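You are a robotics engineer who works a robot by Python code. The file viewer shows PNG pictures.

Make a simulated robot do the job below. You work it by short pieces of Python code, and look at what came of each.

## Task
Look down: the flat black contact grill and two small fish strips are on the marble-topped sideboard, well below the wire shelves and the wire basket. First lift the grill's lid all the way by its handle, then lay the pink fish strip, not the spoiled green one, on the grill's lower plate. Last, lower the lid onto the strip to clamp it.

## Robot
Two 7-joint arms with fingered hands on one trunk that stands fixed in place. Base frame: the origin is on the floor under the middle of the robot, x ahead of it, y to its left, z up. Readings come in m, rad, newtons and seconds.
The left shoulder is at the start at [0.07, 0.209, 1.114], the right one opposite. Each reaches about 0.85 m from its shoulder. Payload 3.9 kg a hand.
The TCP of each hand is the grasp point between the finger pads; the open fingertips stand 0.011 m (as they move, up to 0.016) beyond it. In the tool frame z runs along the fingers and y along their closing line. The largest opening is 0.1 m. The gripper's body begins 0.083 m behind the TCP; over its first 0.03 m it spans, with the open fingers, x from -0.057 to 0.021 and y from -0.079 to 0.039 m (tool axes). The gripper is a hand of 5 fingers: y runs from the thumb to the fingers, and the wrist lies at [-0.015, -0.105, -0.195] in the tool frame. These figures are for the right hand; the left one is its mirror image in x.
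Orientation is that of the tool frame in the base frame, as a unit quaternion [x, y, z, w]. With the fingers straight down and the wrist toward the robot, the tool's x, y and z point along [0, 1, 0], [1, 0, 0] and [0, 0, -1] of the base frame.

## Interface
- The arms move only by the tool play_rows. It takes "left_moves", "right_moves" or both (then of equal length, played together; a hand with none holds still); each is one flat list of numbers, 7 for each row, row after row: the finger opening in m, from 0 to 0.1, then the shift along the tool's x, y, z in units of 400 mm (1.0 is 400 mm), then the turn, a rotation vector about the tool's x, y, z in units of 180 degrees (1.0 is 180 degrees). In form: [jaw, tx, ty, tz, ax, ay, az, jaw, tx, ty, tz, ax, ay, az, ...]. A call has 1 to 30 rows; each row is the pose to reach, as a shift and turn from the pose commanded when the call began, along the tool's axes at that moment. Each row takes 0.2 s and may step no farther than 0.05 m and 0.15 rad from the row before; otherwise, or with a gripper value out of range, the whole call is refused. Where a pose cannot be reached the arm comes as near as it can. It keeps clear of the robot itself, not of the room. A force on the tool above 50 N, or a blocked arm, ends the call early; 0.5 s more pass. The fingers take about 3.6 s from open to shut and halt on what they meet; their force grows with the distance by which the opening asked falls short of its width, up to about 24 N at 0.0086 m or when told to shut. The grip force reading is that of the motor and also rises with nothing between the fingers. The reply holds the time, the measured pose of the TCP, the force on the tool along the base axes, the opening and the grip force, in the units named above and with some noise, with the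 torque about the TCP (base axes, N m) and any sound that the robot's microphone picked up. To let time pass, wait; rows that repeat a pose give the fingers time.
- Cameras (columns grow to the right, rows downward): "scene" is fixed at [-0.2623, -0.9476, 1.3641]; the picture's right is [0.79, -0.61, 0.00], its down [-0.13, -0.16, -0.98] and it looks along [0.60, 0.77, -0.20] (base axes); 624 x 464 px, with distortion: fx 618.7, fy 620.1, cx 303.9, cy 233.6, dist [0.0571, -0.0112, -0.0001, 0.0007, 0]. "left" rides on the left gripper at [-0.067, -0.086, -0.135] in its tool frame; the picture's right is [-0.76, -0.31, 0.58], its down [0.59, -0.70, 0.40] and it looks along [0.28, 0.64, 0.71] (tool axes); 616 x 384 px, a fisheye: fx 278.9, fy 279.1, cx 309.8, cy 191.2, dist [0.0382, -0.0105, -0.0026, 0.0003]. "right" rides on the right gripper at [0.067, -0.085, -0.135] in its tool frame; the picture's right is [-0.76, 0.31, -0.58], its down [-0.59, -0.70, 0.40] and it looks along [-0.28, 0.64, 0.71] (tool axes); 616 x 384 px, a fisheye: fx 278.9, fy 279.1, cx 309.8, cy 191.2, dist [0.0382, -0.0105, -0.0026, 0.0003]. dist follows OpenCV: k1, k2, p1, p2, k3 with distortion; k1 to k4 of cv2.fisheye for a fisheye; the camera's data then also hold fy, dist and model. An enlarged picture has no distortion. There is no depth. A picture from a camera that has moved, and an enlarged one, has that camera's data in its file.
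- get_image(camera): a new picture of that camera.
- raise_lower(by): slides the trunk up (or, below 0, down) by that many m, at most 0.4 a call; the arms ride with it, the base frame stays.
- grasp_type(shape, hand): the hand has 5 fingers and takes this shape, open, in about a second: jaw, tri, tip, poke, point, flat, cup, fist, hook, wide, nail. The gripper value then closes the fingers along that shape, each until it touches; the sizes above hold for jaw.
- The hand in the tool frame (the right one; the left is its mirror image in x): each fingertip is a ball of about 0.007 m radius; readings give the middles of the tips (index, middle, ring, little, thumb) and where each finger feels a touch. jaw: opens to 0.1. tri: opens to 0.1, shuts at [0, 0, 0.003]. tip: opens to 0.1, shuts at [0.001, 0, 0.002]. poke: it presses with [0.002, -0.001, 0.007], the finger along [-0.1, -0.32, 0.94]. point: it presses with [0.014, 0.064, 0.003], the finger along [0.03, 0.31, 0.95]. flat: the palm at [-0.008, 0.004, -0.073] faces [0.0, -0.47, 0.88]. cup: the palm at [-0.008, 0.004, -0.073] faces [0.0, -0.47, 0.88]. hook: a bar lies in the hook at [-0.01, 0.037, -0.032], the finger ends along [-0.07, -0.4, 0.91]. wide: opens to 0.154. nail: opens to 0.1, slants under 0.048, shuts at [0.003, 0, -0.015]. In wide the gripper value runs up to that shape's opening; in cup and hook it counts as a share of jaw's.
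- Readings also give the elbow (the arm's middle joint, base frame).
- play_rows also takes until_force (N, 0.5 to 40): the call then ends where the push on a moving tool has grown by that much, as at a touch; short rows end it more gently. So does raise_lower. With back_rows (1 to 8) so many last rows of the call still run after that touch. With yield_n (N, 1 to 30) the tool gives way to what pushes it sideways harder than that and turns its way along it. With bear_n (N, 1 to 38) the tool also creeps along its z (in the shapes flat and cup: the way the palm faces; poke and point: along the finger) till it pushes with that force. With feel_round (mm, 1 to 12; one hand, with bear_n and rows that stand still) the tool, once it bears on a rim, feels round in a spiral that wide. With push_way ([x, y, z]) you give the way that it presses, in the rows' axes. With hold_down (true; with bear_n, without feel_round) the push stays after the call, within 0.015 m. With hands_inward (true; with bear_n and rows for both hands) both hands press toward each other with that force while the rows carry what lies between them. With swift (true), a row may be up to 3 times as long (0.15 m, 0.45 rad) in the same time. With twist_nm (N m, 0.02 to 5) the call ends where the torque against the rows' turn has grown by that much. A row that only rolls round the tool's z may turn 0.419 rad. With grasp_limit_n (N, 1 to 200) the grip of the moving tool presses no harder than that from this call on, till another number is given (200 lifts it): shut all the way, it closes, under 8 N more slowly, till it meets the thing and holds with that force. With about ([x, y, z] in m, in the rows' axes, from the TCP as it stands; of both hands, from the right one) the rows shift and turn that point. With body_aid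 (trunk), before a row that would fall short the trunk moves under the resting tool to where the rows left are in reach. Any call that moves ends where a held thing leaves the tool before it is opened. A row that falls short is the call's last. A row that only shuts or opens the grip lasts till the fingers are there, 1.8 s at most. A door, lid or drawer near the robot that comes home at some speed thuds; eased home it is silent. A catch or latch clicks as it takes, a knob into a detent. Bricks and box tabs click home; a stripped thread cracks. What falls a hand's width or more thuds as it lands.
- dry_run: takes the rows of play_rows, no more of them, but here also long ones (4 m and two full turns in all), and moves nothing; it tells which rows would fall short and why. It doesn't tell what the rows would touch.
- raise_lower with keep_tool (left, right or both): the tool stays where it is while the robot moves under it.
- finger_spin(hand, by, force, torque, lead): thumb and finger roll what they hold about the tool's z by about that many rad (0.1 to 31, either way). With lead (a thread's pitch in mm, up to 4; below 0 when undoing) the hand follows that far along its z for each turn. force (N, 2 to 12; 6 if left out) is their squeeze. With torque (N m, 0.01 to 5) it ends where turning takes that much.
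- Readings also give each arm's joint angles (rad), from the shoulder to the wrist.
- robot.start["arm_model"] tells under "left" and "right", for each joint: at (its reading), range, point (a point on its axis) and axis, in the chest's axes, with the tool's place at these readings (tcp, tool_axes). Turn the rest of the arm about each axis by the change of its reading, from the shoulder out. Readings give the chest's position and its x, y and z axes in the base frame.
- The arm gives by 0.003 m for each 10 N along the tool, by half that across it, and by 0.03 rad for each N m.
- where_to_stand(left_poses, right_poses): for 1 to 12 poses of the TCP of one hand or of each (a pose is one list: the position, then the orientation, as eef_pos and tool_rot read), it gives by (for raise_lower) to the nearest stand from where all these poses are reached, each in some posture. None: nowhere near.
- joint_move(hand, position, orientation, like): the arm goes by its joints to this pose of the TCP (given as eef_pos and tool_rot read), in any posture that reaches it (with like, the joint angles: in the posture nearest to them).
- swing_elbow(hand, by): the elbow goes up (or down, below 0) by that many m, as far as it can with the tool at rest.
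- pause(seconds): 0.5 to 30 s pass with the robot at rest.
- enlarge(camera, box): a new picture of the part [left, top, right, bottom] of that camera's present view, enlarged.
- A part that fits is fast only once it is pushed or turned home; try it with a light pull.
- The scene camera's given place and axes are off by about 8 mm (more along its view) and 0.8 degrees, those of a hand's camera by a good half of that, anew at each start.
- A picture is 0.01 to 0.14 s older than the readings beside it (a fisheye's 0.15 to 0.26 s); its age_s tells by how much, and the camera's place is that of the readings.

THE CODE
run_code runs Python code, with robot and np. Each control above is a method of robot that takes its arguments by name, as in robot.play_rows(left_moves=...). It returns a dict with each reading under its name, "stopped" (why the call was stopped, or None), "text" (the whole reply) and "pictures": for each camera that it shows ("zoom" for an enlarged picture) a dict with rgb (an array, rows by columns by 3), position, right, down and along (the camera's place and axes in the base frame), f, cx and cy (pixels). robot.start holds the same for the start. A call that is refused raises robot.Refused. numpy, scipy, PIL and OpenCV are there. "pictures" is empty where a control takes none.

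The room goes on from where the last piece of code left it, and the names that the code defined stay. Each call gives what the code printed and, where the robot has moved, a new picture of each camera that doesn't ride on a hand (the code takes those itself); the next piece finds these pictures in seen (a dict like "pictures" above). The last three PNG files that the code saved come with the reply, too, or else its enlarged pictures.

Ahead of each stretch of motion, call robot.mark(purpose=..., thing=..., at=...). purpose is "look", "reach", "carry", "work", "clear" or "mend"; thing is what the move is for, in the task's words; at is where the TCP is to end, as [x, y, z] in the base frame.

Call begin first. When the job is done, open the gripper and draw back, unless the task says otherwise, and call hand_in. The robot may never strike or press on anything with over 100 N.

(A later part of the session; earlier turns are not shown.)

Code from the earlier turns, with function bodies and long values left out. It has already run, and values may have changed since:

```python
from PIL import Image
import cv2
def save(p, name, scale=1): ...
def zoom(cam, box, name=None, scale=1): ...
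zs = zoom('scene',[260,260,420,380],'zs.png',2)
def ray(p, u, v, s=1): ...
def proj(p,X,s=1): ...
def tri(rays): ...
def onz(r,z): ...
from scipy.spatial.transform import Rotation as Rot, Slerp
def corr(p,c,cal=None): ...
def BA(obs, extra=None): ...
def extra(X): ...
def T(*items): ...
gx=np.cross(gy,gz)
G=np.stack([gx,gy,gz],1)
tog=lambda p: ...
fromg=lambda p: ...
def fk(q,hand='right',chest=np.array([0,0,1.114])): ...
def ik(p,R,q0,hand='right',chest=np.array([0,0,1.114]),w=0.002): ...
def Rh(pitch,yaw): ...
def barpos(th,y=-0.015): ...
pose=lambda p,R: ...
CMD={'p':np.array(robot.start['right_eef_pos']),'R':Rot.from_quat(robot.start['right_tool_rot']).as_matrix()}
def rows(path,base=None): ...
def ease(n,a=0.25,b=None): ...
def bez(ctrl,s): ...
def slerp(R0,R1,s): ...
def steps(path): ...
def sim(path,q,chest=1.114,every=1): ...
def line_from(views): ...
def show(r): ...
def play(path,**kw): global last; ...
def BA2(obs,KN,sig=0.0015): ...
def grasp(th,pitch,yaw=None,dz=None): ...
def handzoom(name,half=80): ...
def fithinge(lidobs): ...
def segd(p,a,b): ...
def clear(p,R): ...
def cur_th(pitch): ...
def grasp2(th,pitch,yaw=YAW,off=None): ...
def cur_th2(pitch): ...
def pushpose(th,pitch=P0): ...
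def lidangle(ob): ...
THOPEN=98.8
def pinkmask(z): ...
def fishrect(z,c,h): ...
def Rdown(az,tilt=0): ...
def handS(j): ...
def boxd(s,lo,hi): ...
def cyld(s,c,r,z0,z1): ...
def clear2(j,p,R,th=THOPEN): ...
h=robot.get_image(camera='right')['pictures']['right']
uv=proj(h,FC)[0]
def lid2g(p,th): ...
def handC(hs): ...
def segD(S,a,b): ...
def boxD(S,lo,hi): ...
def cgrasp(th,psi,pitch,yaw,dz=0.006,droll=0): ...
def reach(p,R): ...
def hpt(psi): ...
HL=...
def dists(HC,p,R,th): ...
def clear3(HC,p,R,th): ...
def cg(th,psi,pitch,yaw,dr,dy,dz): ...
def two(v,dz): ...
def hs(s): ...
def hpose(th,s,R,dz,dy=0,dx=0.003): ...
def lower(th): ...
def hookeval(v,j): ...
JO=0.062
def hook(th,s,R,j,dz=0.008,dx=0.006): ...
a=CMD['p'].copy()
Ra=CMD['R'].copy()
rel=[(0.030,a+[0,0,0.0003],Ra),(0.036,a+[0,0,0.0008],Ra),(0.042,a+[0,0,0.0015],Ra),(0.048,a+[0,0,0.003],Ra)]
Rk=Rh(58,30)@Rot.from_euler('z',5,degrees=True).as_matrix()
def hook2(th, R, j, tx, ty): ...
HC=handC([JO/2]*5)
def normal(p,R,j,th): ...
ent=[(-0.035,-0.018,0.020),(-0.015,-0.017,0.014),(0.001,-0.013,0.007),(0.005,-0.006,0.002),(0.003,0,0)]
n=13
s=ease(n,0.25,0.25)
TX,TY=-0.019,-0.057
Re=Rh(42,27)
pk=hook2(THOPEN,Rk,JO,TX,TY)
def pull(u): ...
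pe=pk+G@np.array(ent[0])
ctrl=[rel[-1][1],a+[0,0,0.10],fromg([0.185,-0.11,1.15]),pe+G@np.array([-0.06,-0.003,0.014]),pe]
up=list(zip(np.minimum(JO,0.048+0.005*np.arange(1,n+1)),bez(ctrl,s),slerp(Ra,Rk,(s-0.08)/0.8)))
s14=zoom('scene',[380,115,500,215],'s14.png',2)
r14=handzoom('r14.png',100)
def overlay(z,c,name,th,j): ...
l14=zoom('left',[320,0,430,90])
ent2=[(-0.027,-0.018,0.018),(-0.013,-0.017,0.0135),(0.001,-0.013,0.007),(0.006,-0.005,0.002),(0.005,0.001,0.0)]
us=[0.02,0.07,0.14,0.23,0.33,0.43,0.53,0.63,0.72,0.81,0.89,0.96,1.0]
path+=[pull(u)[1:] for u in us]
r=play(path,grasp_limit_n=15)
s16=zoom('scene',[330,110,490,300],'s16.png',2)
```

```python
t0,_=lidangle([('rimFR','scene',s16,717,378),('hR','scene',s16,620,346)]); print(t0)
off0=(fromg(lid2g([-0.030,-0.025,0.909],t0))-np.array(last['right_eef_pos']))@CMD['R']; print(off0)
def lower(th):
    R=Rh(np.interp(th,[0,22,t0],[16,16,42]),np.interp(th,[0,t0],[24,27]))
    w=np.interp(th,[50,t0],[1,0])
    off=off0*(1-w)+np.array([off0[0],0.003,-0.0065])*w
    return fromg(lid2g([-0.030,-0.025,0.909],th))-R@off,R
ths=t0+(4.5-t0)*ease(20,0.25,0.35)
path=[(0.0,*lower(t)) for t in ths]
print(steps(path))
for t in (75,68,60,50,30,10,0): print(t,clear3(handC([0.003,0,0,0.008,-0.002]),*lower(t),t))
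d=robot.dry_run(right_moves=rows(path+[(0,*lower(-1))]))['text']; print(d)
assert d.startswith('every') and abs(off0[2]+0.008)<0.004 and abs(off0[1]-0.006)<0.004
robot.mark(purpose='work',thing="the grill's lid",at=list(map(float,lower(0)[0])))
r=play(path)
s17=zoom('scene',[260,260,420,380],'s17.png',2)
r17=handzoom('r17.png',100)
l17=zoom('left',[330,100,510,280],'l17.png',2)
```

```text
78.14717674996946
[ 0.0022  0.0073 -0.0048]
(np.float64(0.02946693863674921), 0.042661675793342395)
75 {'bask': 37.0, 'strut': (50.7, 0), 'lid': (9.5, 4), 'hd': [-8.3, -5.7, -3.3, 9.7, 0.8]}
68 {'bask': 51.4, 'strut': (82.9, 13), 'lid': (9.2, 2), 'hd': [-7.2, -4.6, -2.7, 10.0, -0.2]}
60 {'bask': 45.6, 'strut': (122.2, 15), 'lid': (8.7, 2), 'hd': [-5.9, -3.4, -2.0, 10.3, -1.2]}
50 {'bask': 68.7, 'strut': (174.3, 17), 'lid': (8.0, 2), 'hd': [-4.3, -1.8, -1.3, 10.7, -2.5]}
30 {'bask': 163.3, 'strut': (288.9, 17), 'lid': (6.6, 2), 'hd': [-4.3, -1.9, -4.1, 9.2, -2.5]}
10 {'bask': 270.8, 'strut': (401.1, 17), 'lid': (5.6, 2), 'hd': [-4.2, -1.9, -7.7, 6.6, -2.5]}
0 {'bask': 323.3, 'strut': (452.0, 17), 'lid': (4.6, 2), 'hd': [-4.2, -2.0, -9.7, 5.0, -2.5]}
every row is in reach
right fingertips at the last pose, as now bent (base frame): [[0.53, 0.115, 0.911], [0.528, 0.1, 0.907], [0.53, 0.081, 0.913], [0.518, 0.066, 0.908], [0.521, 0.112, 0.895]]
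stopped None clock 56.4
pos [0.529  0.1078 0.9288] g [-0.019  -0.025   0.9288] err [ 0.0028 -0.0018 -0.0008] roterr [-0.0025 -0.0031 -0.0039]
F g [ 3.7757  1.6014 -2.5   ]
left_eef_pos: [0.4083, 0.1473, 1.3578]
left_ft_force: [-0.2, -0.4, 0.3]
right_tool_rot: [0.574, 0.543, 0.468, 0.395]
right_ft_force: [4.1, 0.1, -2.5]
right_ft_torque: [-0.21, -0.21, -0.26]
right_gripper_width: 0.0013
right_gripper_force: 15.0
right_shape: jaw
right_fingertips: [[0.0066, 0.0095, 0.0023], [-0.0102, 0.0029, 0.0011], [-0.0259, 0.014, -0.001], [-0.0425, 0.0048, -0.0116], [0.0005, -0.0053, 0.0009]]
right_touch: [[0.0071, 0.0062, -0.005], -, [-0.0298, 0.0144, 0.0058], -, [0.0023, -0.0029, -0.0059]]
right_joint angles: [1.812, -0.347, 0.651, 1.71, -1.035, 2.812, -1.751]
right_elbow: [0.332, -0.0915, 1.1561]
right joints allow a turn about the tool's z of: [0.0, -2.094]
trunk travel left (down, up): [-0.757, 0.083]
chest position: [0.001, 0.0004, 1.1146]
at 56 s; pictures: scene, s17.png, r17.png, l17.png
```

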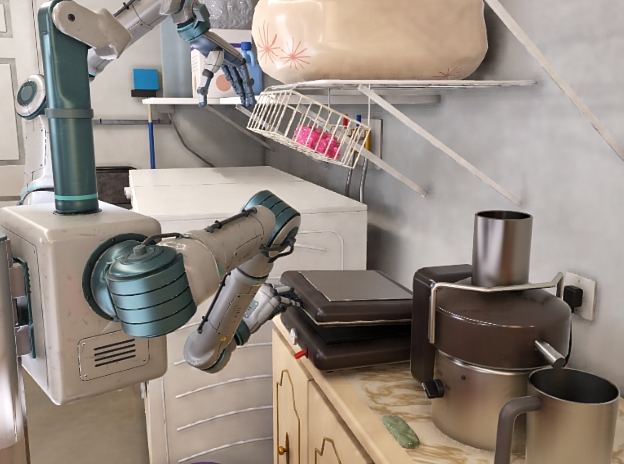

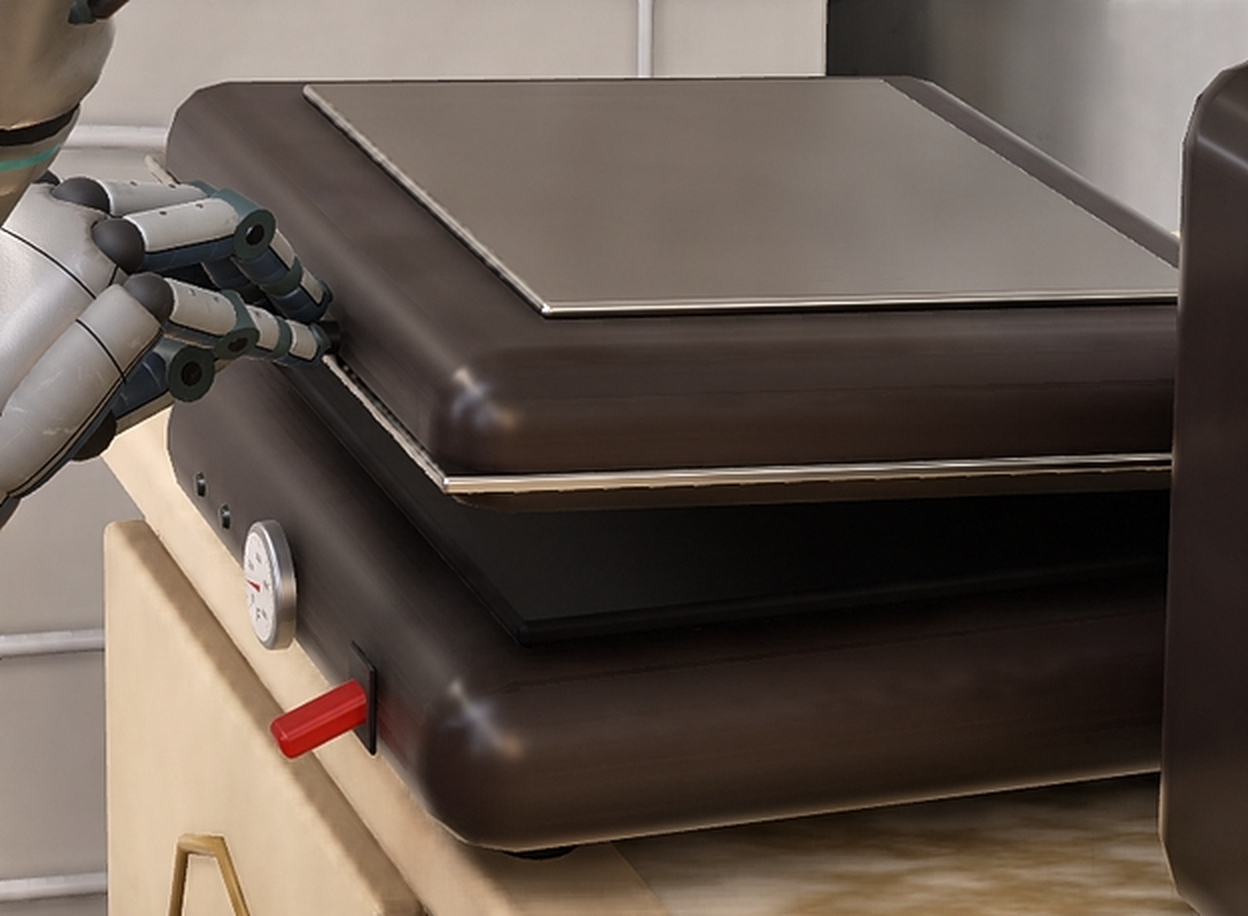

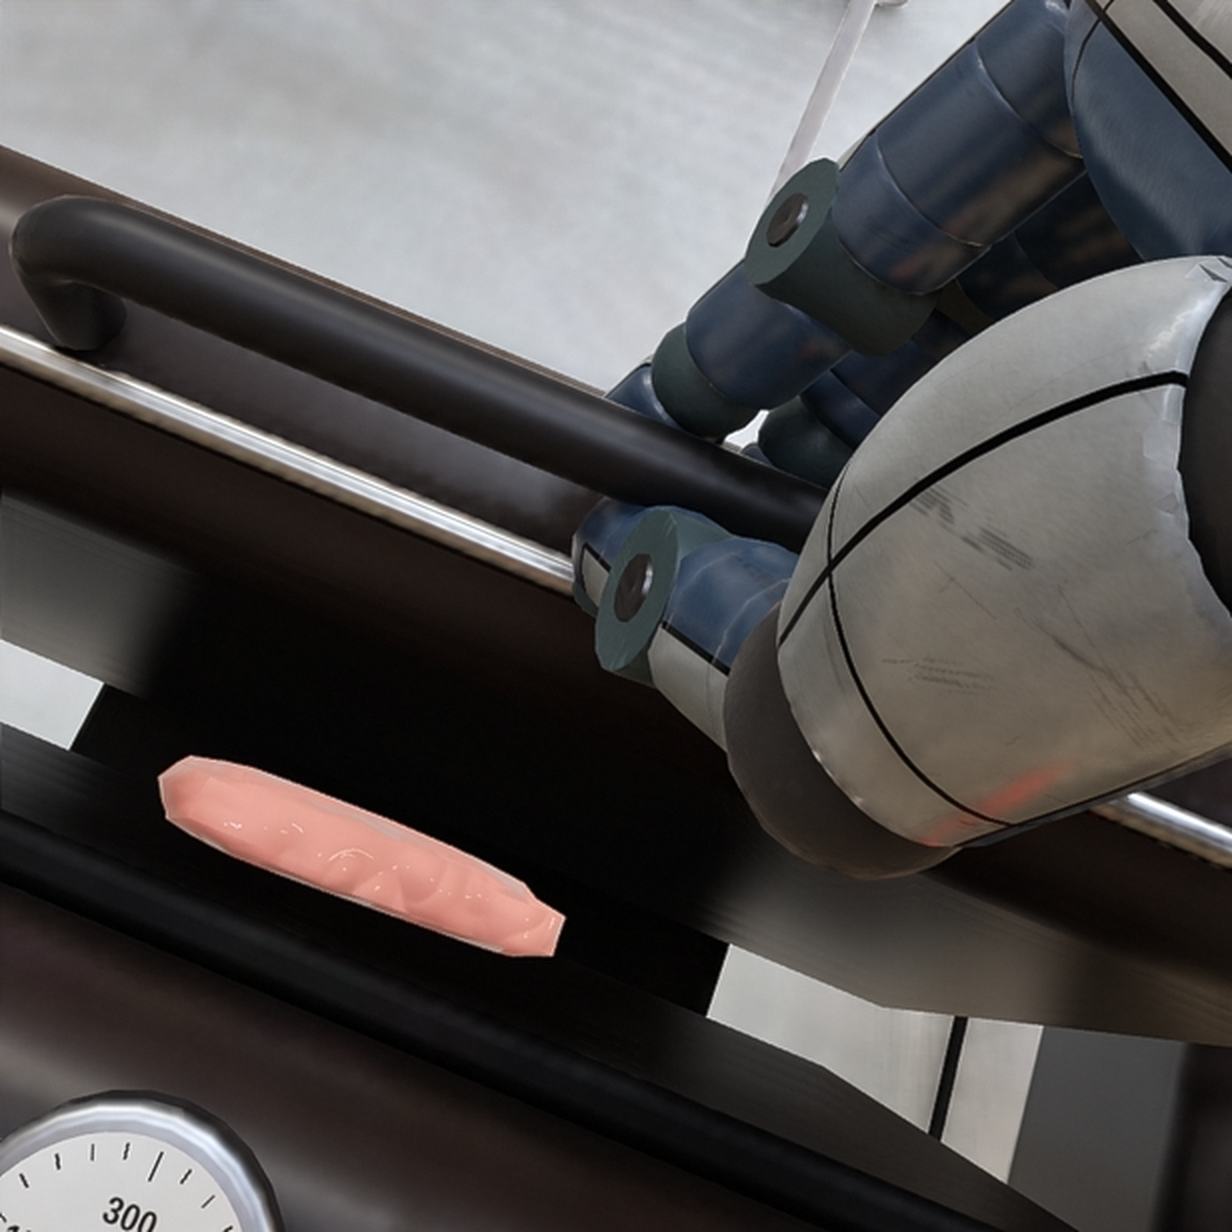

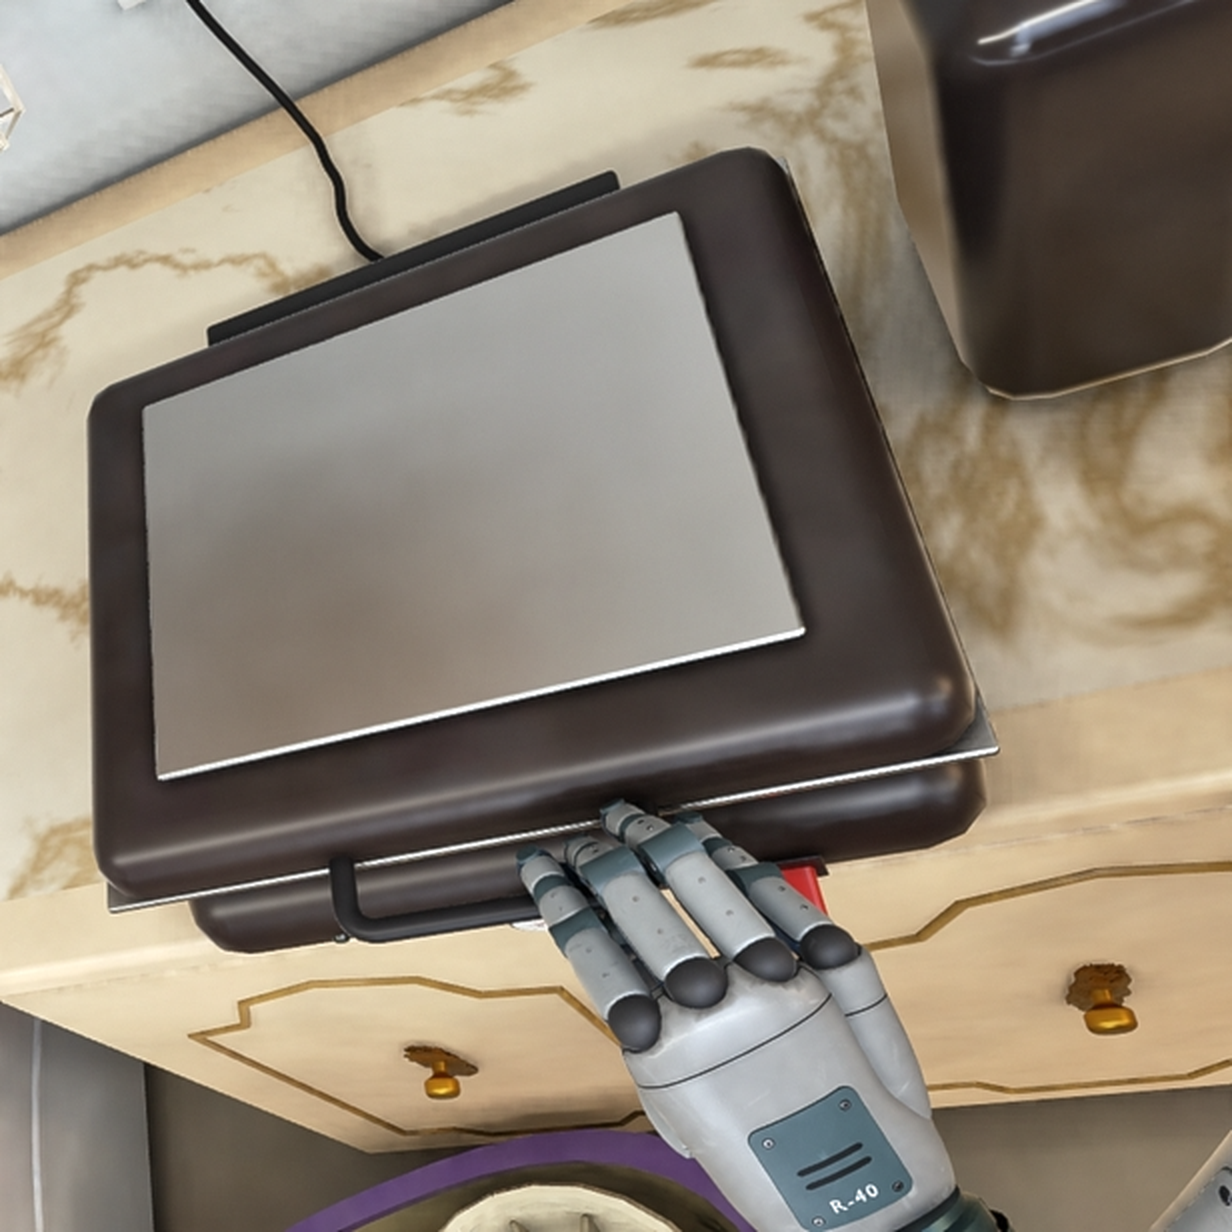

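```python
def lower2(th,pitch):
    R=Rh(pitch,24.2); return fromg(lid2g([-0.030,-0.025,0.909],th))-R@np.array([off0[0],0.003,-0.0075]),R
ths=np.linspace(4.5,-2.2,12)[1:]
path=[(0.0,*lower2(t,16+min(3,0.5*(i+1)))) for i,t in enumerate(ths)]
d=robot.dry_run(right_moves=rows(path))['text']; print(d,steps(path))
assert d.startswith('every')
r=play(path,until_force=9)
s18=zoom('scene',[260,260,420,380],'s18.png',2)
r18=handzoom('r18.png',100)
r19=zoom('right',[205,255,305,335],'r19.png',2)
```

```text
every row is in reach
right fingertips at the last pose, as now bent (base frame): [[0.529, 0.116, 0.899], [0.527, 0.101, 0.892], [0.529, 0.084, 0.901], [0.516, 0.068, 0.893], [0.524, 0.113, 0.886]] (np.float64(0.003783000668573774), 0.008739595814756284)
stopped stopped in row 9 (right hand): the force on the tool changed by as much as was asked; the commanded pose now lies on the row's line, as far along as the tool got clock 58.8
pos [0.5255 0.1092 0.9054] g [-0.0227 -0.025   0.9054] err [0. 0. 0.] roterr [0. 0. 0.]
F g [ 0.2207 -0.5579  0.6   ]
left_eef_pos: [0.4074, 0.1457, 1.3581]
left_ft_force: [-0.2, 0.1, -0.2]
right_tool_rot: [0.589, 0.543, 0.461, 0.381]
right_ft_force: [0.0, -0.6, 0.6]
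right_ft_torque: [-0.18, -0.16, -0.29]
right_gripper_width: 0.0027
right_gripper_force: 14.5
right_shape: jaw
right_fingertips: [[0.0049, 0.0111, 0.0029], [-0.0112, 0.0057, 0.0019], [-0.0276, 0.0168, -0.0007], [-0.0425, 0.0048, -0.0116], [0.0001, -0.0039, 0.0014]]
right_touch: [[0.0057, 0.0081, -0.0035], [-0.0092, 0.0057, -0.0069], [-0.0307, 0.0167, 0.0051], -, [0.0022, -0.001, -0.0034]]
right_joint angles: [1.74, -0.353, 0.649, 1.665, -1.016, 2.782, -1.717]
right_elbow: [0.3361, -0.0915, 1.1339]
right joints allow a turn about the tool's z of: [0.175, -2.094]
trunk travel left (down, up): [-0.757, 0.083]
chest position: [0.0005, -0.0003, 1.1158]
stopped in row 9 (right hand): the force on the tool changed by as much as was asked; the commanded pose now lies on the row's line, as far along as the tool got
at 59 s; pictures: scene, s18.png, r18.png, r19.png
```

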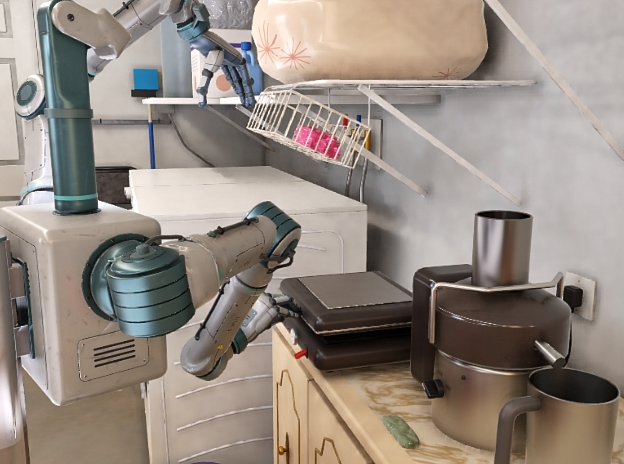

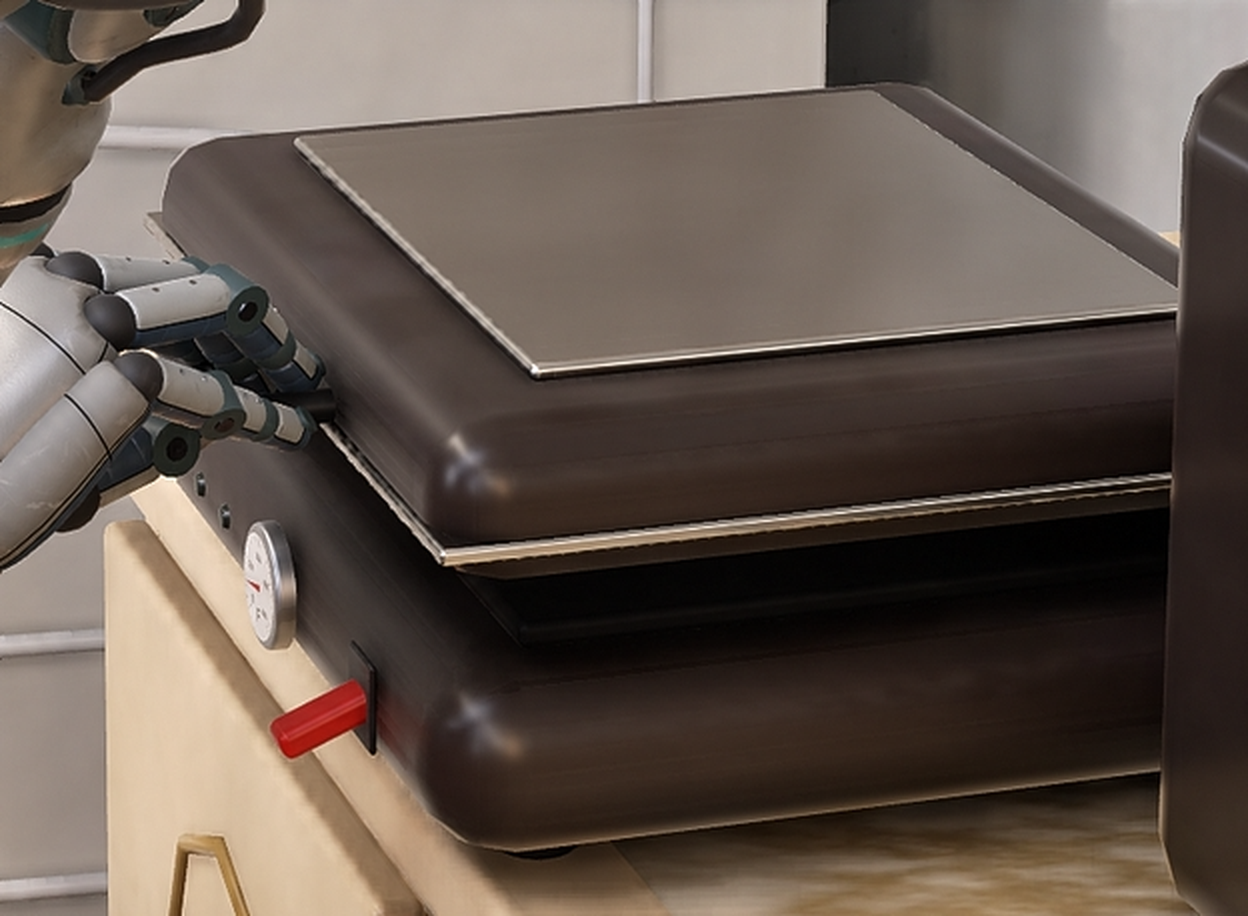

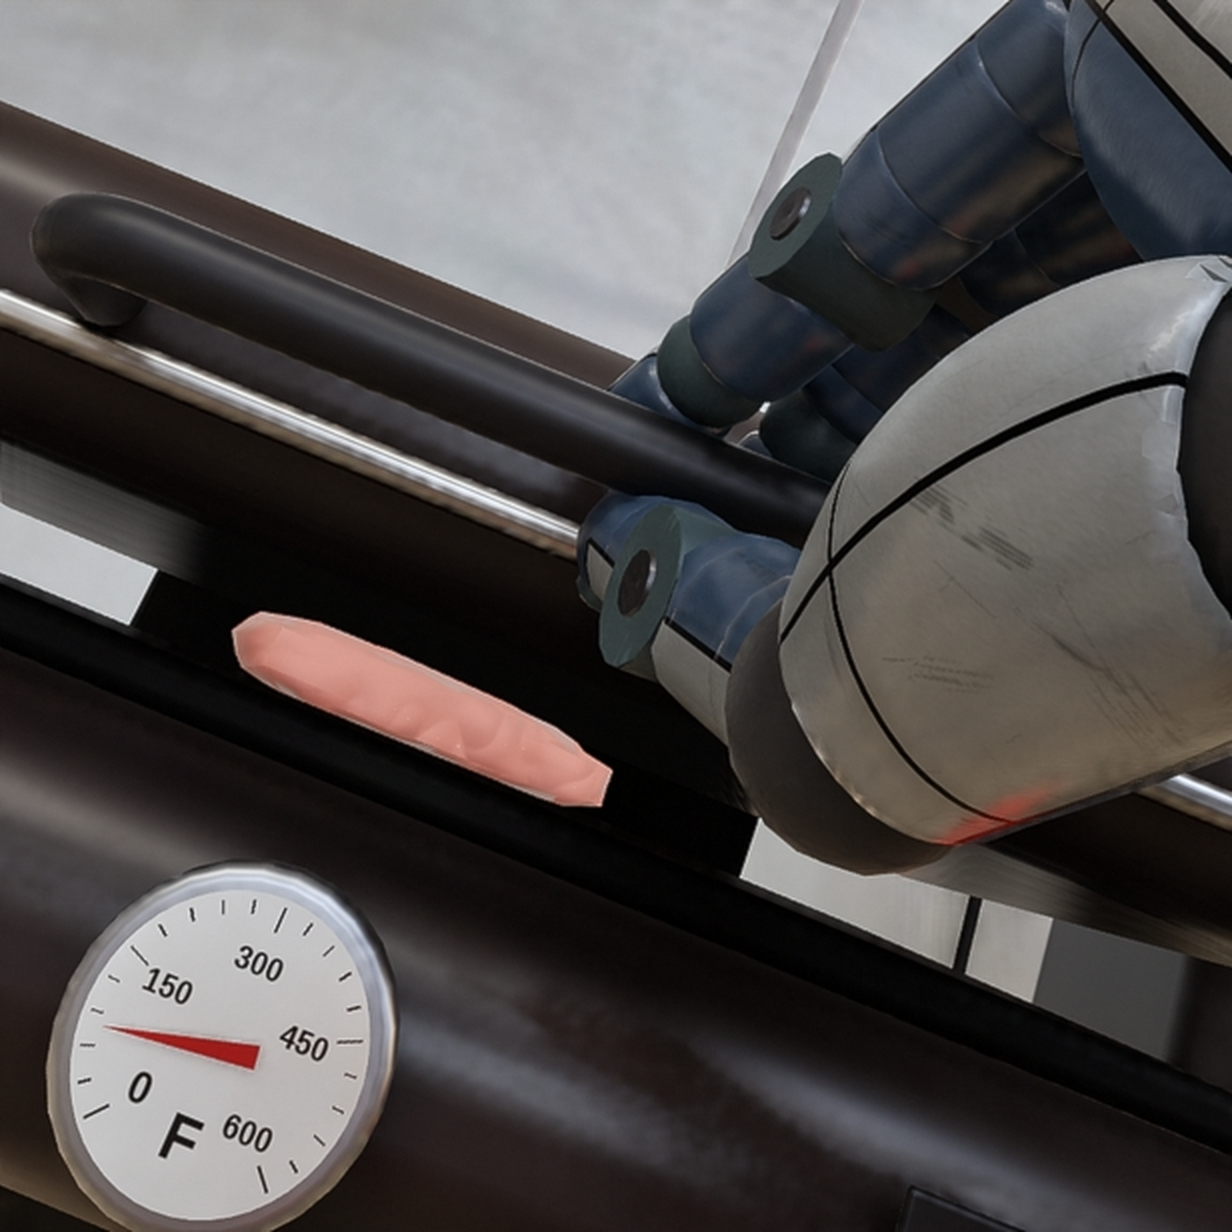

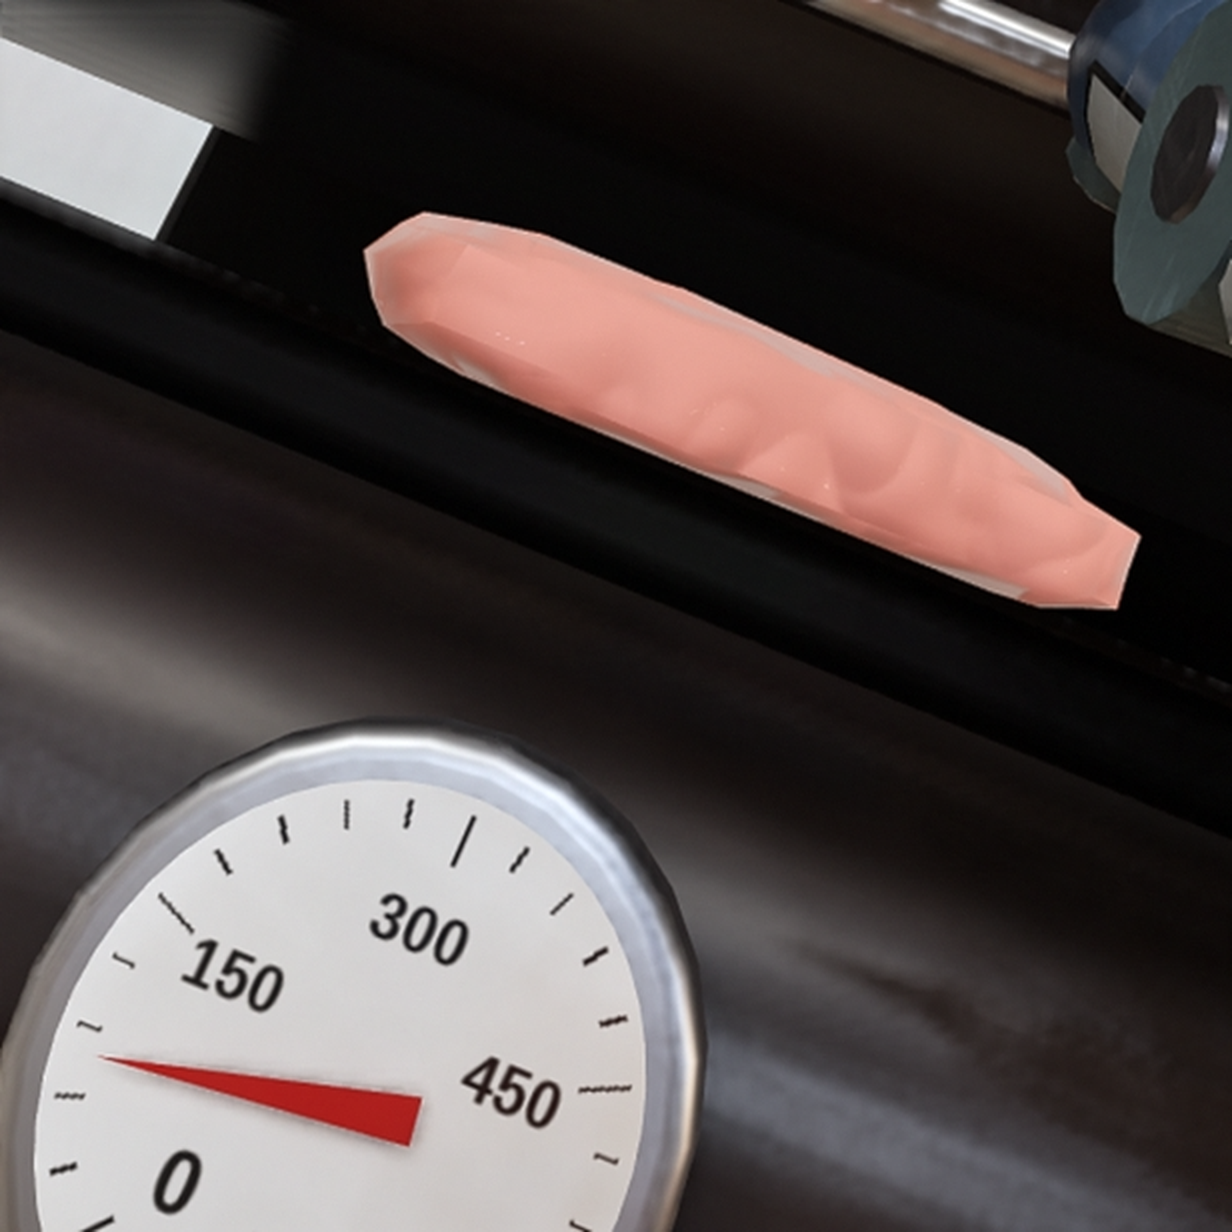

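```python
z=zoom('right',[150,225,400,384])
acc=np.mean([np.asarray(zoom('right',[195,245,315,345])['rgb']).astype(float) for _ in range(4)],0)
Image.fromarray((255*np.clip(acc/70,0,1)**0.6).astype(np.uint8)).resize((1232,1232),Image.LANCZOS).save('gap.png')
def ongx(r,g):
    o,d=r; return tog(o+d*(g-tog(o)[0])/(d@gx))
q=corr(r19,'right'); print('cam',tog(q['position']))
print('lid underside rear',ongx(ray(q,212,126,2),0.262),'plate front',ongx(ray(q,157,239,2),0.035),'plate rear',ongx(ray(q,157,239,2),0.27))
print('strip top',ongx(ray(q,790,338,2),0.15),'bottom',ongx(ray(q,725,482,2),0.145))
print(lidangle([('rimFR','scene',s18,443,553)]),lidangle([('rimFR','scene',zs,443,553)]))
A=np.asarray(zs['rgb']).astype(np.float32).mean(2)[150:300,205:560];B=np.asarray(s18['rgb']).astype(np.float32).mean(2)[150:300,205:560]
print(cv2.phaseCorrelate(A,B,cv2.createHanningWindow(A.shape[::-1],cv2.CV_32F)))
```

```text
cam [-0.1954 -0.014   0.8757]
lid underside rear [0.262  0.0963 0.8899] plate front [0.035  0.0414 0.8744] plate rear [0.27   0.0978 0.8731]
strip top [0.15   0.0023 0.8889] bottom [0.145  0.0024 0.873 ]
(np.float64(0.205570167831613), array([0.8, 0. ])) (np.float64(0.205570167831613), array([0.8, 0. ]))
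((0.07359499288935467, -0.03931414543647804), 0.8780547694453487)
at 59 s; pictures: gap.png
```

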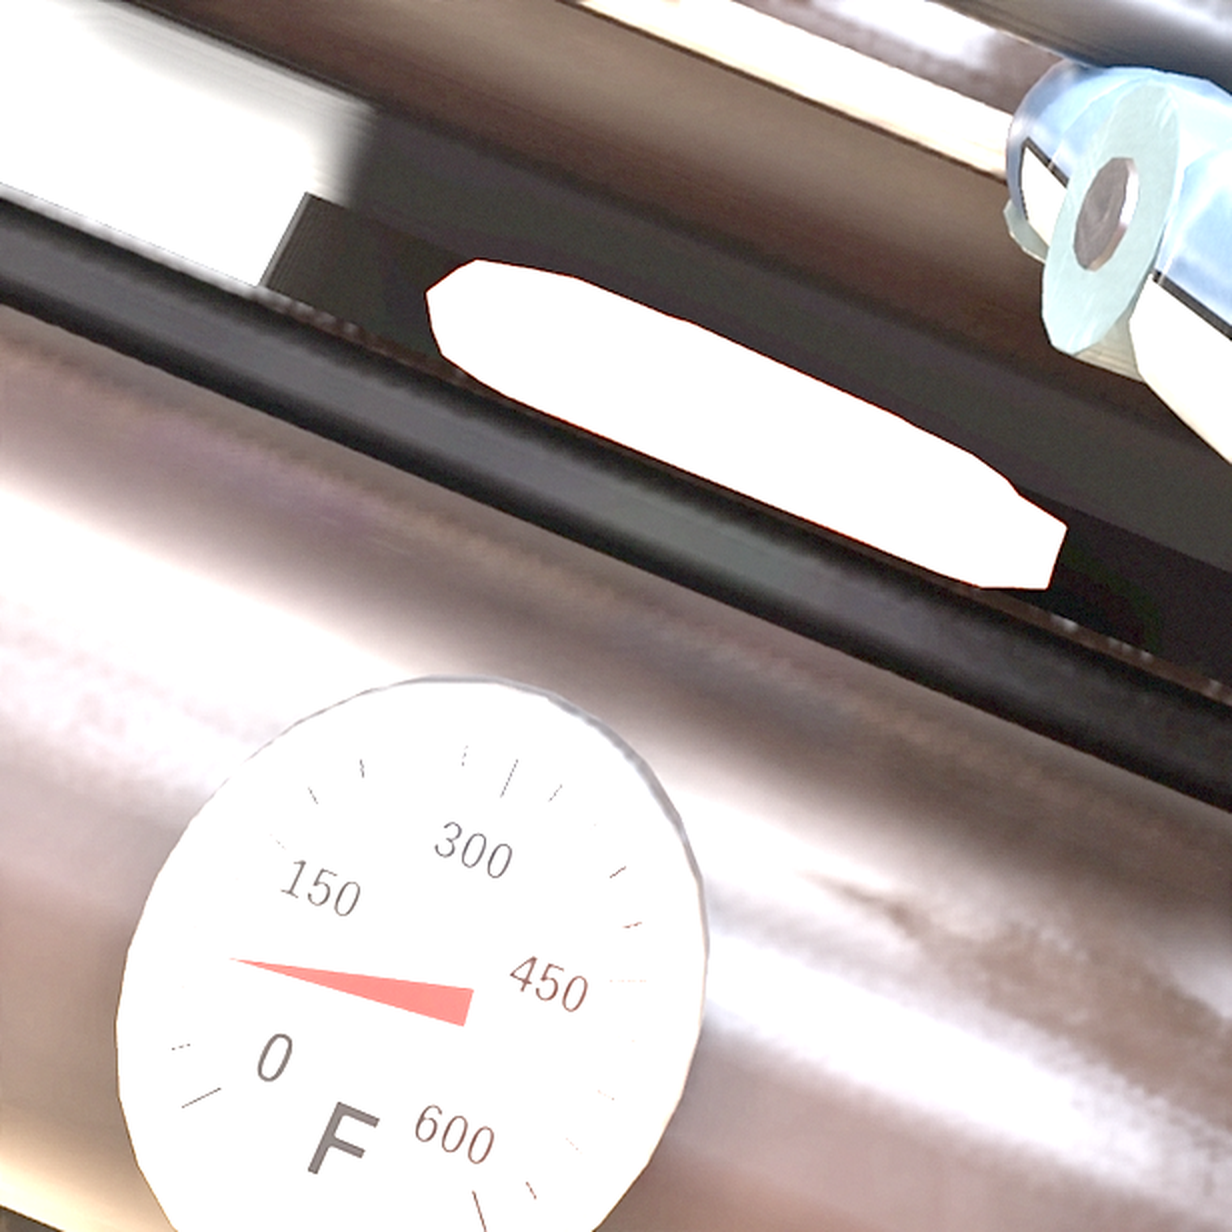

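```python
a=CMD['p'].copy(); Ra=CMD['R'].copy(); zt=Ra[:,2]
path=[(0.028,a,Ra)]
end=fromg([-0.135,-0.105,0.985]); n=11; s=ease(n,0.4,0.3)
path+=list(zip(0.028+0.0055*np.arange(1,n+1),bez([a,a-zt*0.06,end],s),slerp(Ra,Rh(34,24),s)))
print(steps(path))
for j,p,R in path[:7]: print(round(j,3),clear3(handC([j/2]*5),p,R,0),clear2(j,p,R,0)['grill'])
d=robot.dry_run(right_moves=rows(path))['text']; print(d)
assert d.startswith('every')
robot.mark(purpose='clear',thing="the grill lid's handle",at=list(map(float,end)))
r=play(path)
s20=zoom('scene',[250,240,470,464],'s20.png',2)
h=robot.get_image(camera='right')['pictures']['right']; save(h,'h3.png',2)
uv=proj(h,fromg([0.1,0,0.88]))[0]; print(uv)
r20=zoom('right',[int(uv[0]-70),int(uv[1]-50),int(uv[0]+70),int(uv[1]+50)],'r20.png',2)
```

```text
(np.float64(0.022441868911170098), 0.03859474932869111)
0.028 {'bask': 314.1, 'strut': (442.4, 17), 'lid': (0.1, 2), 'hd': [8.0, 11.2, 0.2, 9.7, 10.7]} 22
0.034 {'bask': 313.1, 'strut': (441.5, 17), 'lid': (2.1, 2), 'hd': [10.3, 12.8, 3.2, 12.9, 12.9]} 24
0.039 {'bask': 312.7, 'strut': (441.3, 17), 'lid': (8.7, 2), 'hd': [12.6, 13.4, 7.7, 18.6, 14.4]} 31
0.044 {'bask': 312.3, 'strut': (441.3, 17), 'lid': (19.7, 2), 'hd': [18.5, 16.2, 15.0, 27.8, 18.4]} 44
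0.05 {'bask': 311.6, 'strut': (440.9, 17), 'lid': (34.8, 2), 'hd': [30.2, 25.9, 27.8, 42.3, 27.7]} 60
0.055 {'bask': 310.2, 'strut': (439.4, 17), 'lid': (53.0, 2), 'hd': [47.1, 43.3, 46.7, 62.0, 43.4]} 81
0.061 {'bask': 307.4, 'strut': (436.8, 17), 'lid': (71.2, 2), 'hd': [66.2, 63.5, 67.5, 83.0, 62.3]} 101
right hand would fall short: row 6, 7, 8, 9, 10, 11, 12 (row 6: the arm would meet the robot's body; short by 0.019 m and 0.035 rad; the last pose is in reach with the trunk moved by -0.25 m; with body_aid the robot looks for a place from which the rows are in reach)
right fingertips at the last pose, as now bent (base frame): [[0.401, 0.079, 0.995], [0.397, 0.064, 0.987], [0.401, 0.046, 0.994], [0.385, 0.033, 0.987], [0.392, 0.077, 0.982]]
Traceback (most recent call last):
  File "code50", line 9, in <module>
    assert d.startswith('every')
           ~~~~~~~~~~~~^^^^^^^^^
AssertionError
at 59 s; pictures: scene
```

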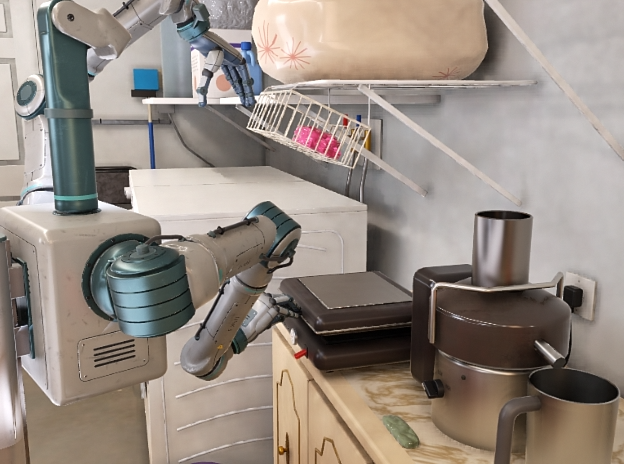

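```python
ok=False
for e,pitch in (([-0.085,-0.10,1.04],42),([-0.07,-0.09,1.05],45),([-0.06,-0.08,1.06],50)):
    end=fromg(e); n=13; s=ease(n,0.5,0.3)
    path=[(0.028,a,Ra)]+list(zip(np.minimum(0.1,0.028+0.0056*np.arange(1,n+1)),bez([a,a-zt*0.045,a-zt*0.065+[0,0,0.01],end],s),slerp(Ra,Rh(pitch,24),s)))
    d=robot.dry_run(right_moves=rows(path))['text']
    cl=[min(clear3(handC([j/2]*5),p,R,0)['hd']) for j,p,R in path]; print(d.split('\n')[0],cl)
    if d.startswith('every') and min(cl[2:])>4: ok=True; break
assert ok
robot.mark(purpose='clear',thing="the grill lid's handle",at=list(map(float,end)))
r=play(path)
s20=zoom('scene',[250,240,470,464],'s20.png',2)
h=robot.get_image(camera='right')['pictures']['right']; save(h,'h3.png',2)
h=robot.get_image(camera='left')['pictures']['left']; save(h,'h4.png',2)
```

```text
every row is in reach [0.2, 3.1, 6.8, 12.0, 20.0, 30.0, 39.6, 52.3, 67.6, 84.7, 101.4, 113.9, 121.5, 124.0]
stopped None clock 62.9
pos [0.4422 0.0633 1.0418] g [-0.0833 -0.0983  1.0418] err [0.0022 0.0009 0.0018] roterr [ 0.0135  0.0093 -0.0005]
F g [ 0.4435 -0.5773 -0.3   ]
left_eef_pos: [0.4077, 0.146, 1.358]
left_ft_force: [0.2, 0.5, -0.2]
right_tool_rot: [0.691, 0.576, 0.38, 0.215]
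right_ft_force: [0.2, -0.7, -0.3]
right_ft_torque: [-0.02, 0.05, -0.03]
right_gripper_width: 0.0997
right_gripper_force: 0.1
right_shape: jaw
right_fingertips: [[0.0068, 0.0551, 0.0005], [-0.0116, 0.0571, 0.0046], [-0.0268, 0.0567, 0.0007], [-0.043, 0.0541, -0.0217], [0.0005, -0.0584, 0.003]]
right_joint angles: [2.066, 0.171, 1.21, 2.347, -0.541, 2.58, -1.742]
right_elbow: [0.3309, -0.2331, 1.2453]
right joints allow a turn about the tool's z of: [4.887, -0.698]
trunk travel left (down, up): [-0.757, 0.083]
chest position: [0.0009, 0.0001, 1.1162]
at 63 s; pictures: scene, s20.png, h3.png, h4.png
```

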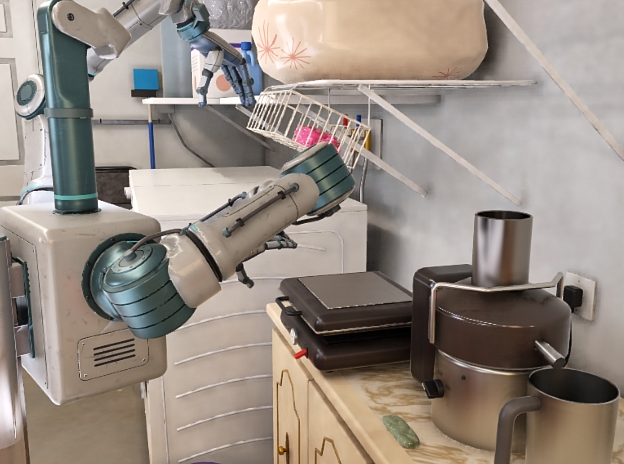

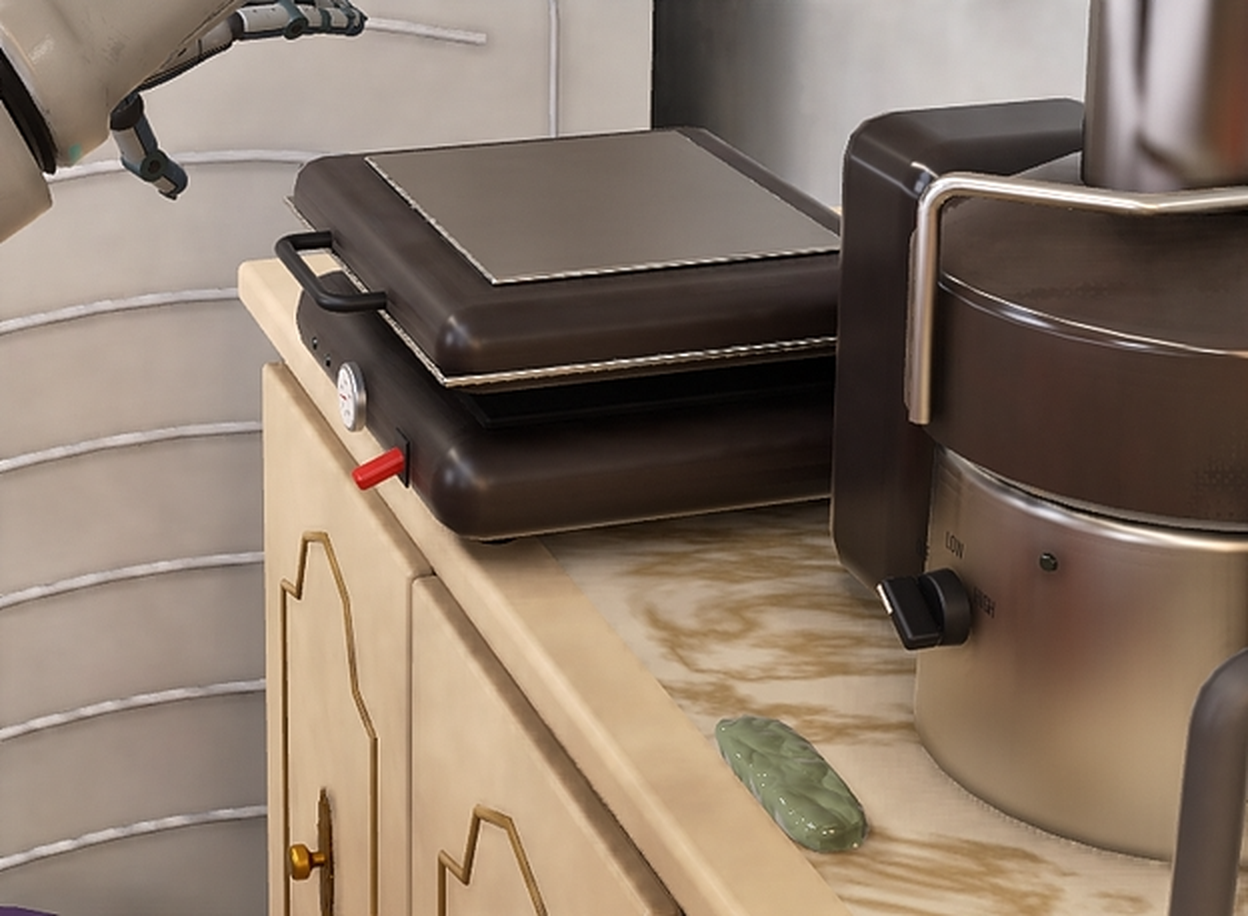

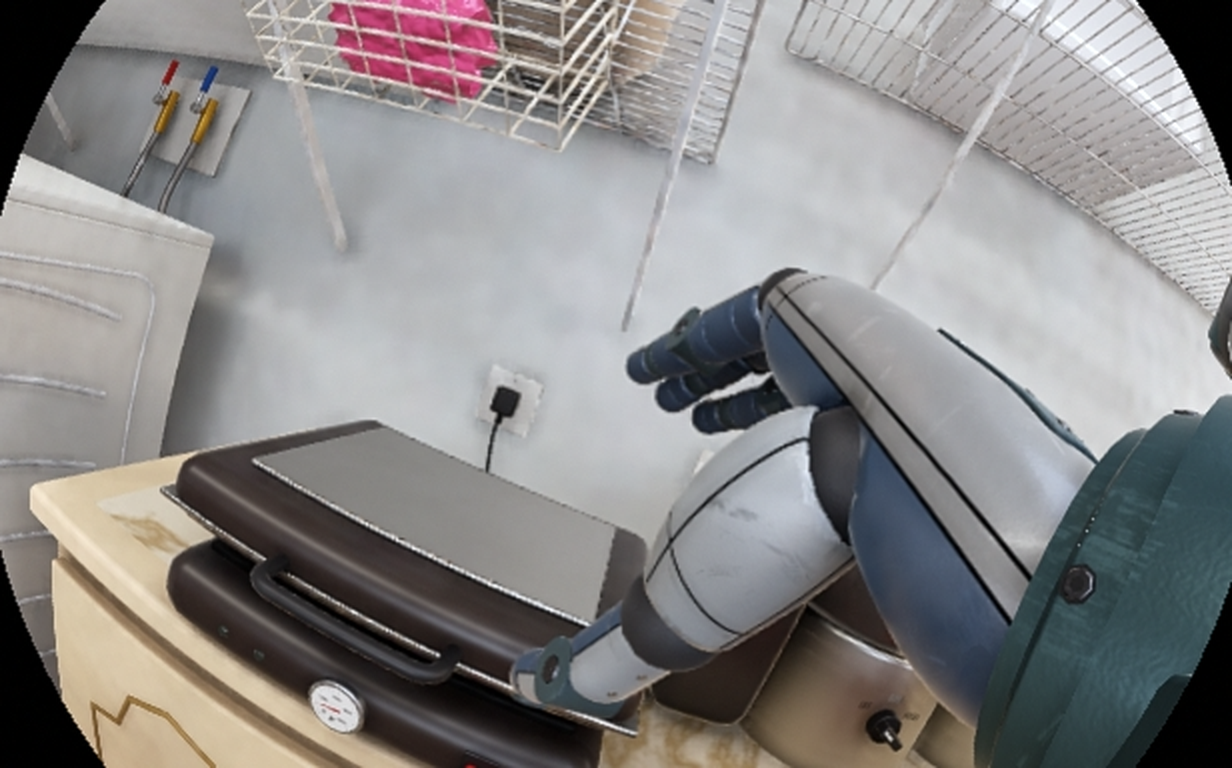

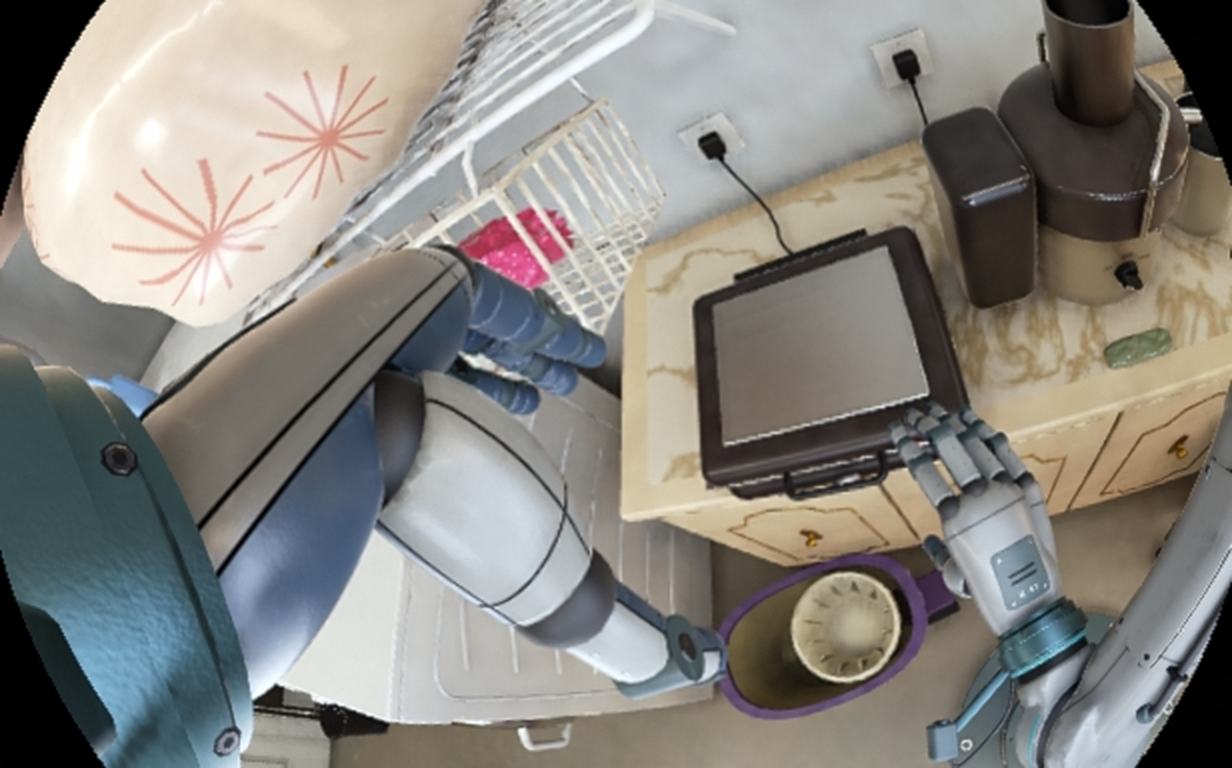

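Request:
hand_in()

```text
Handed in.
```

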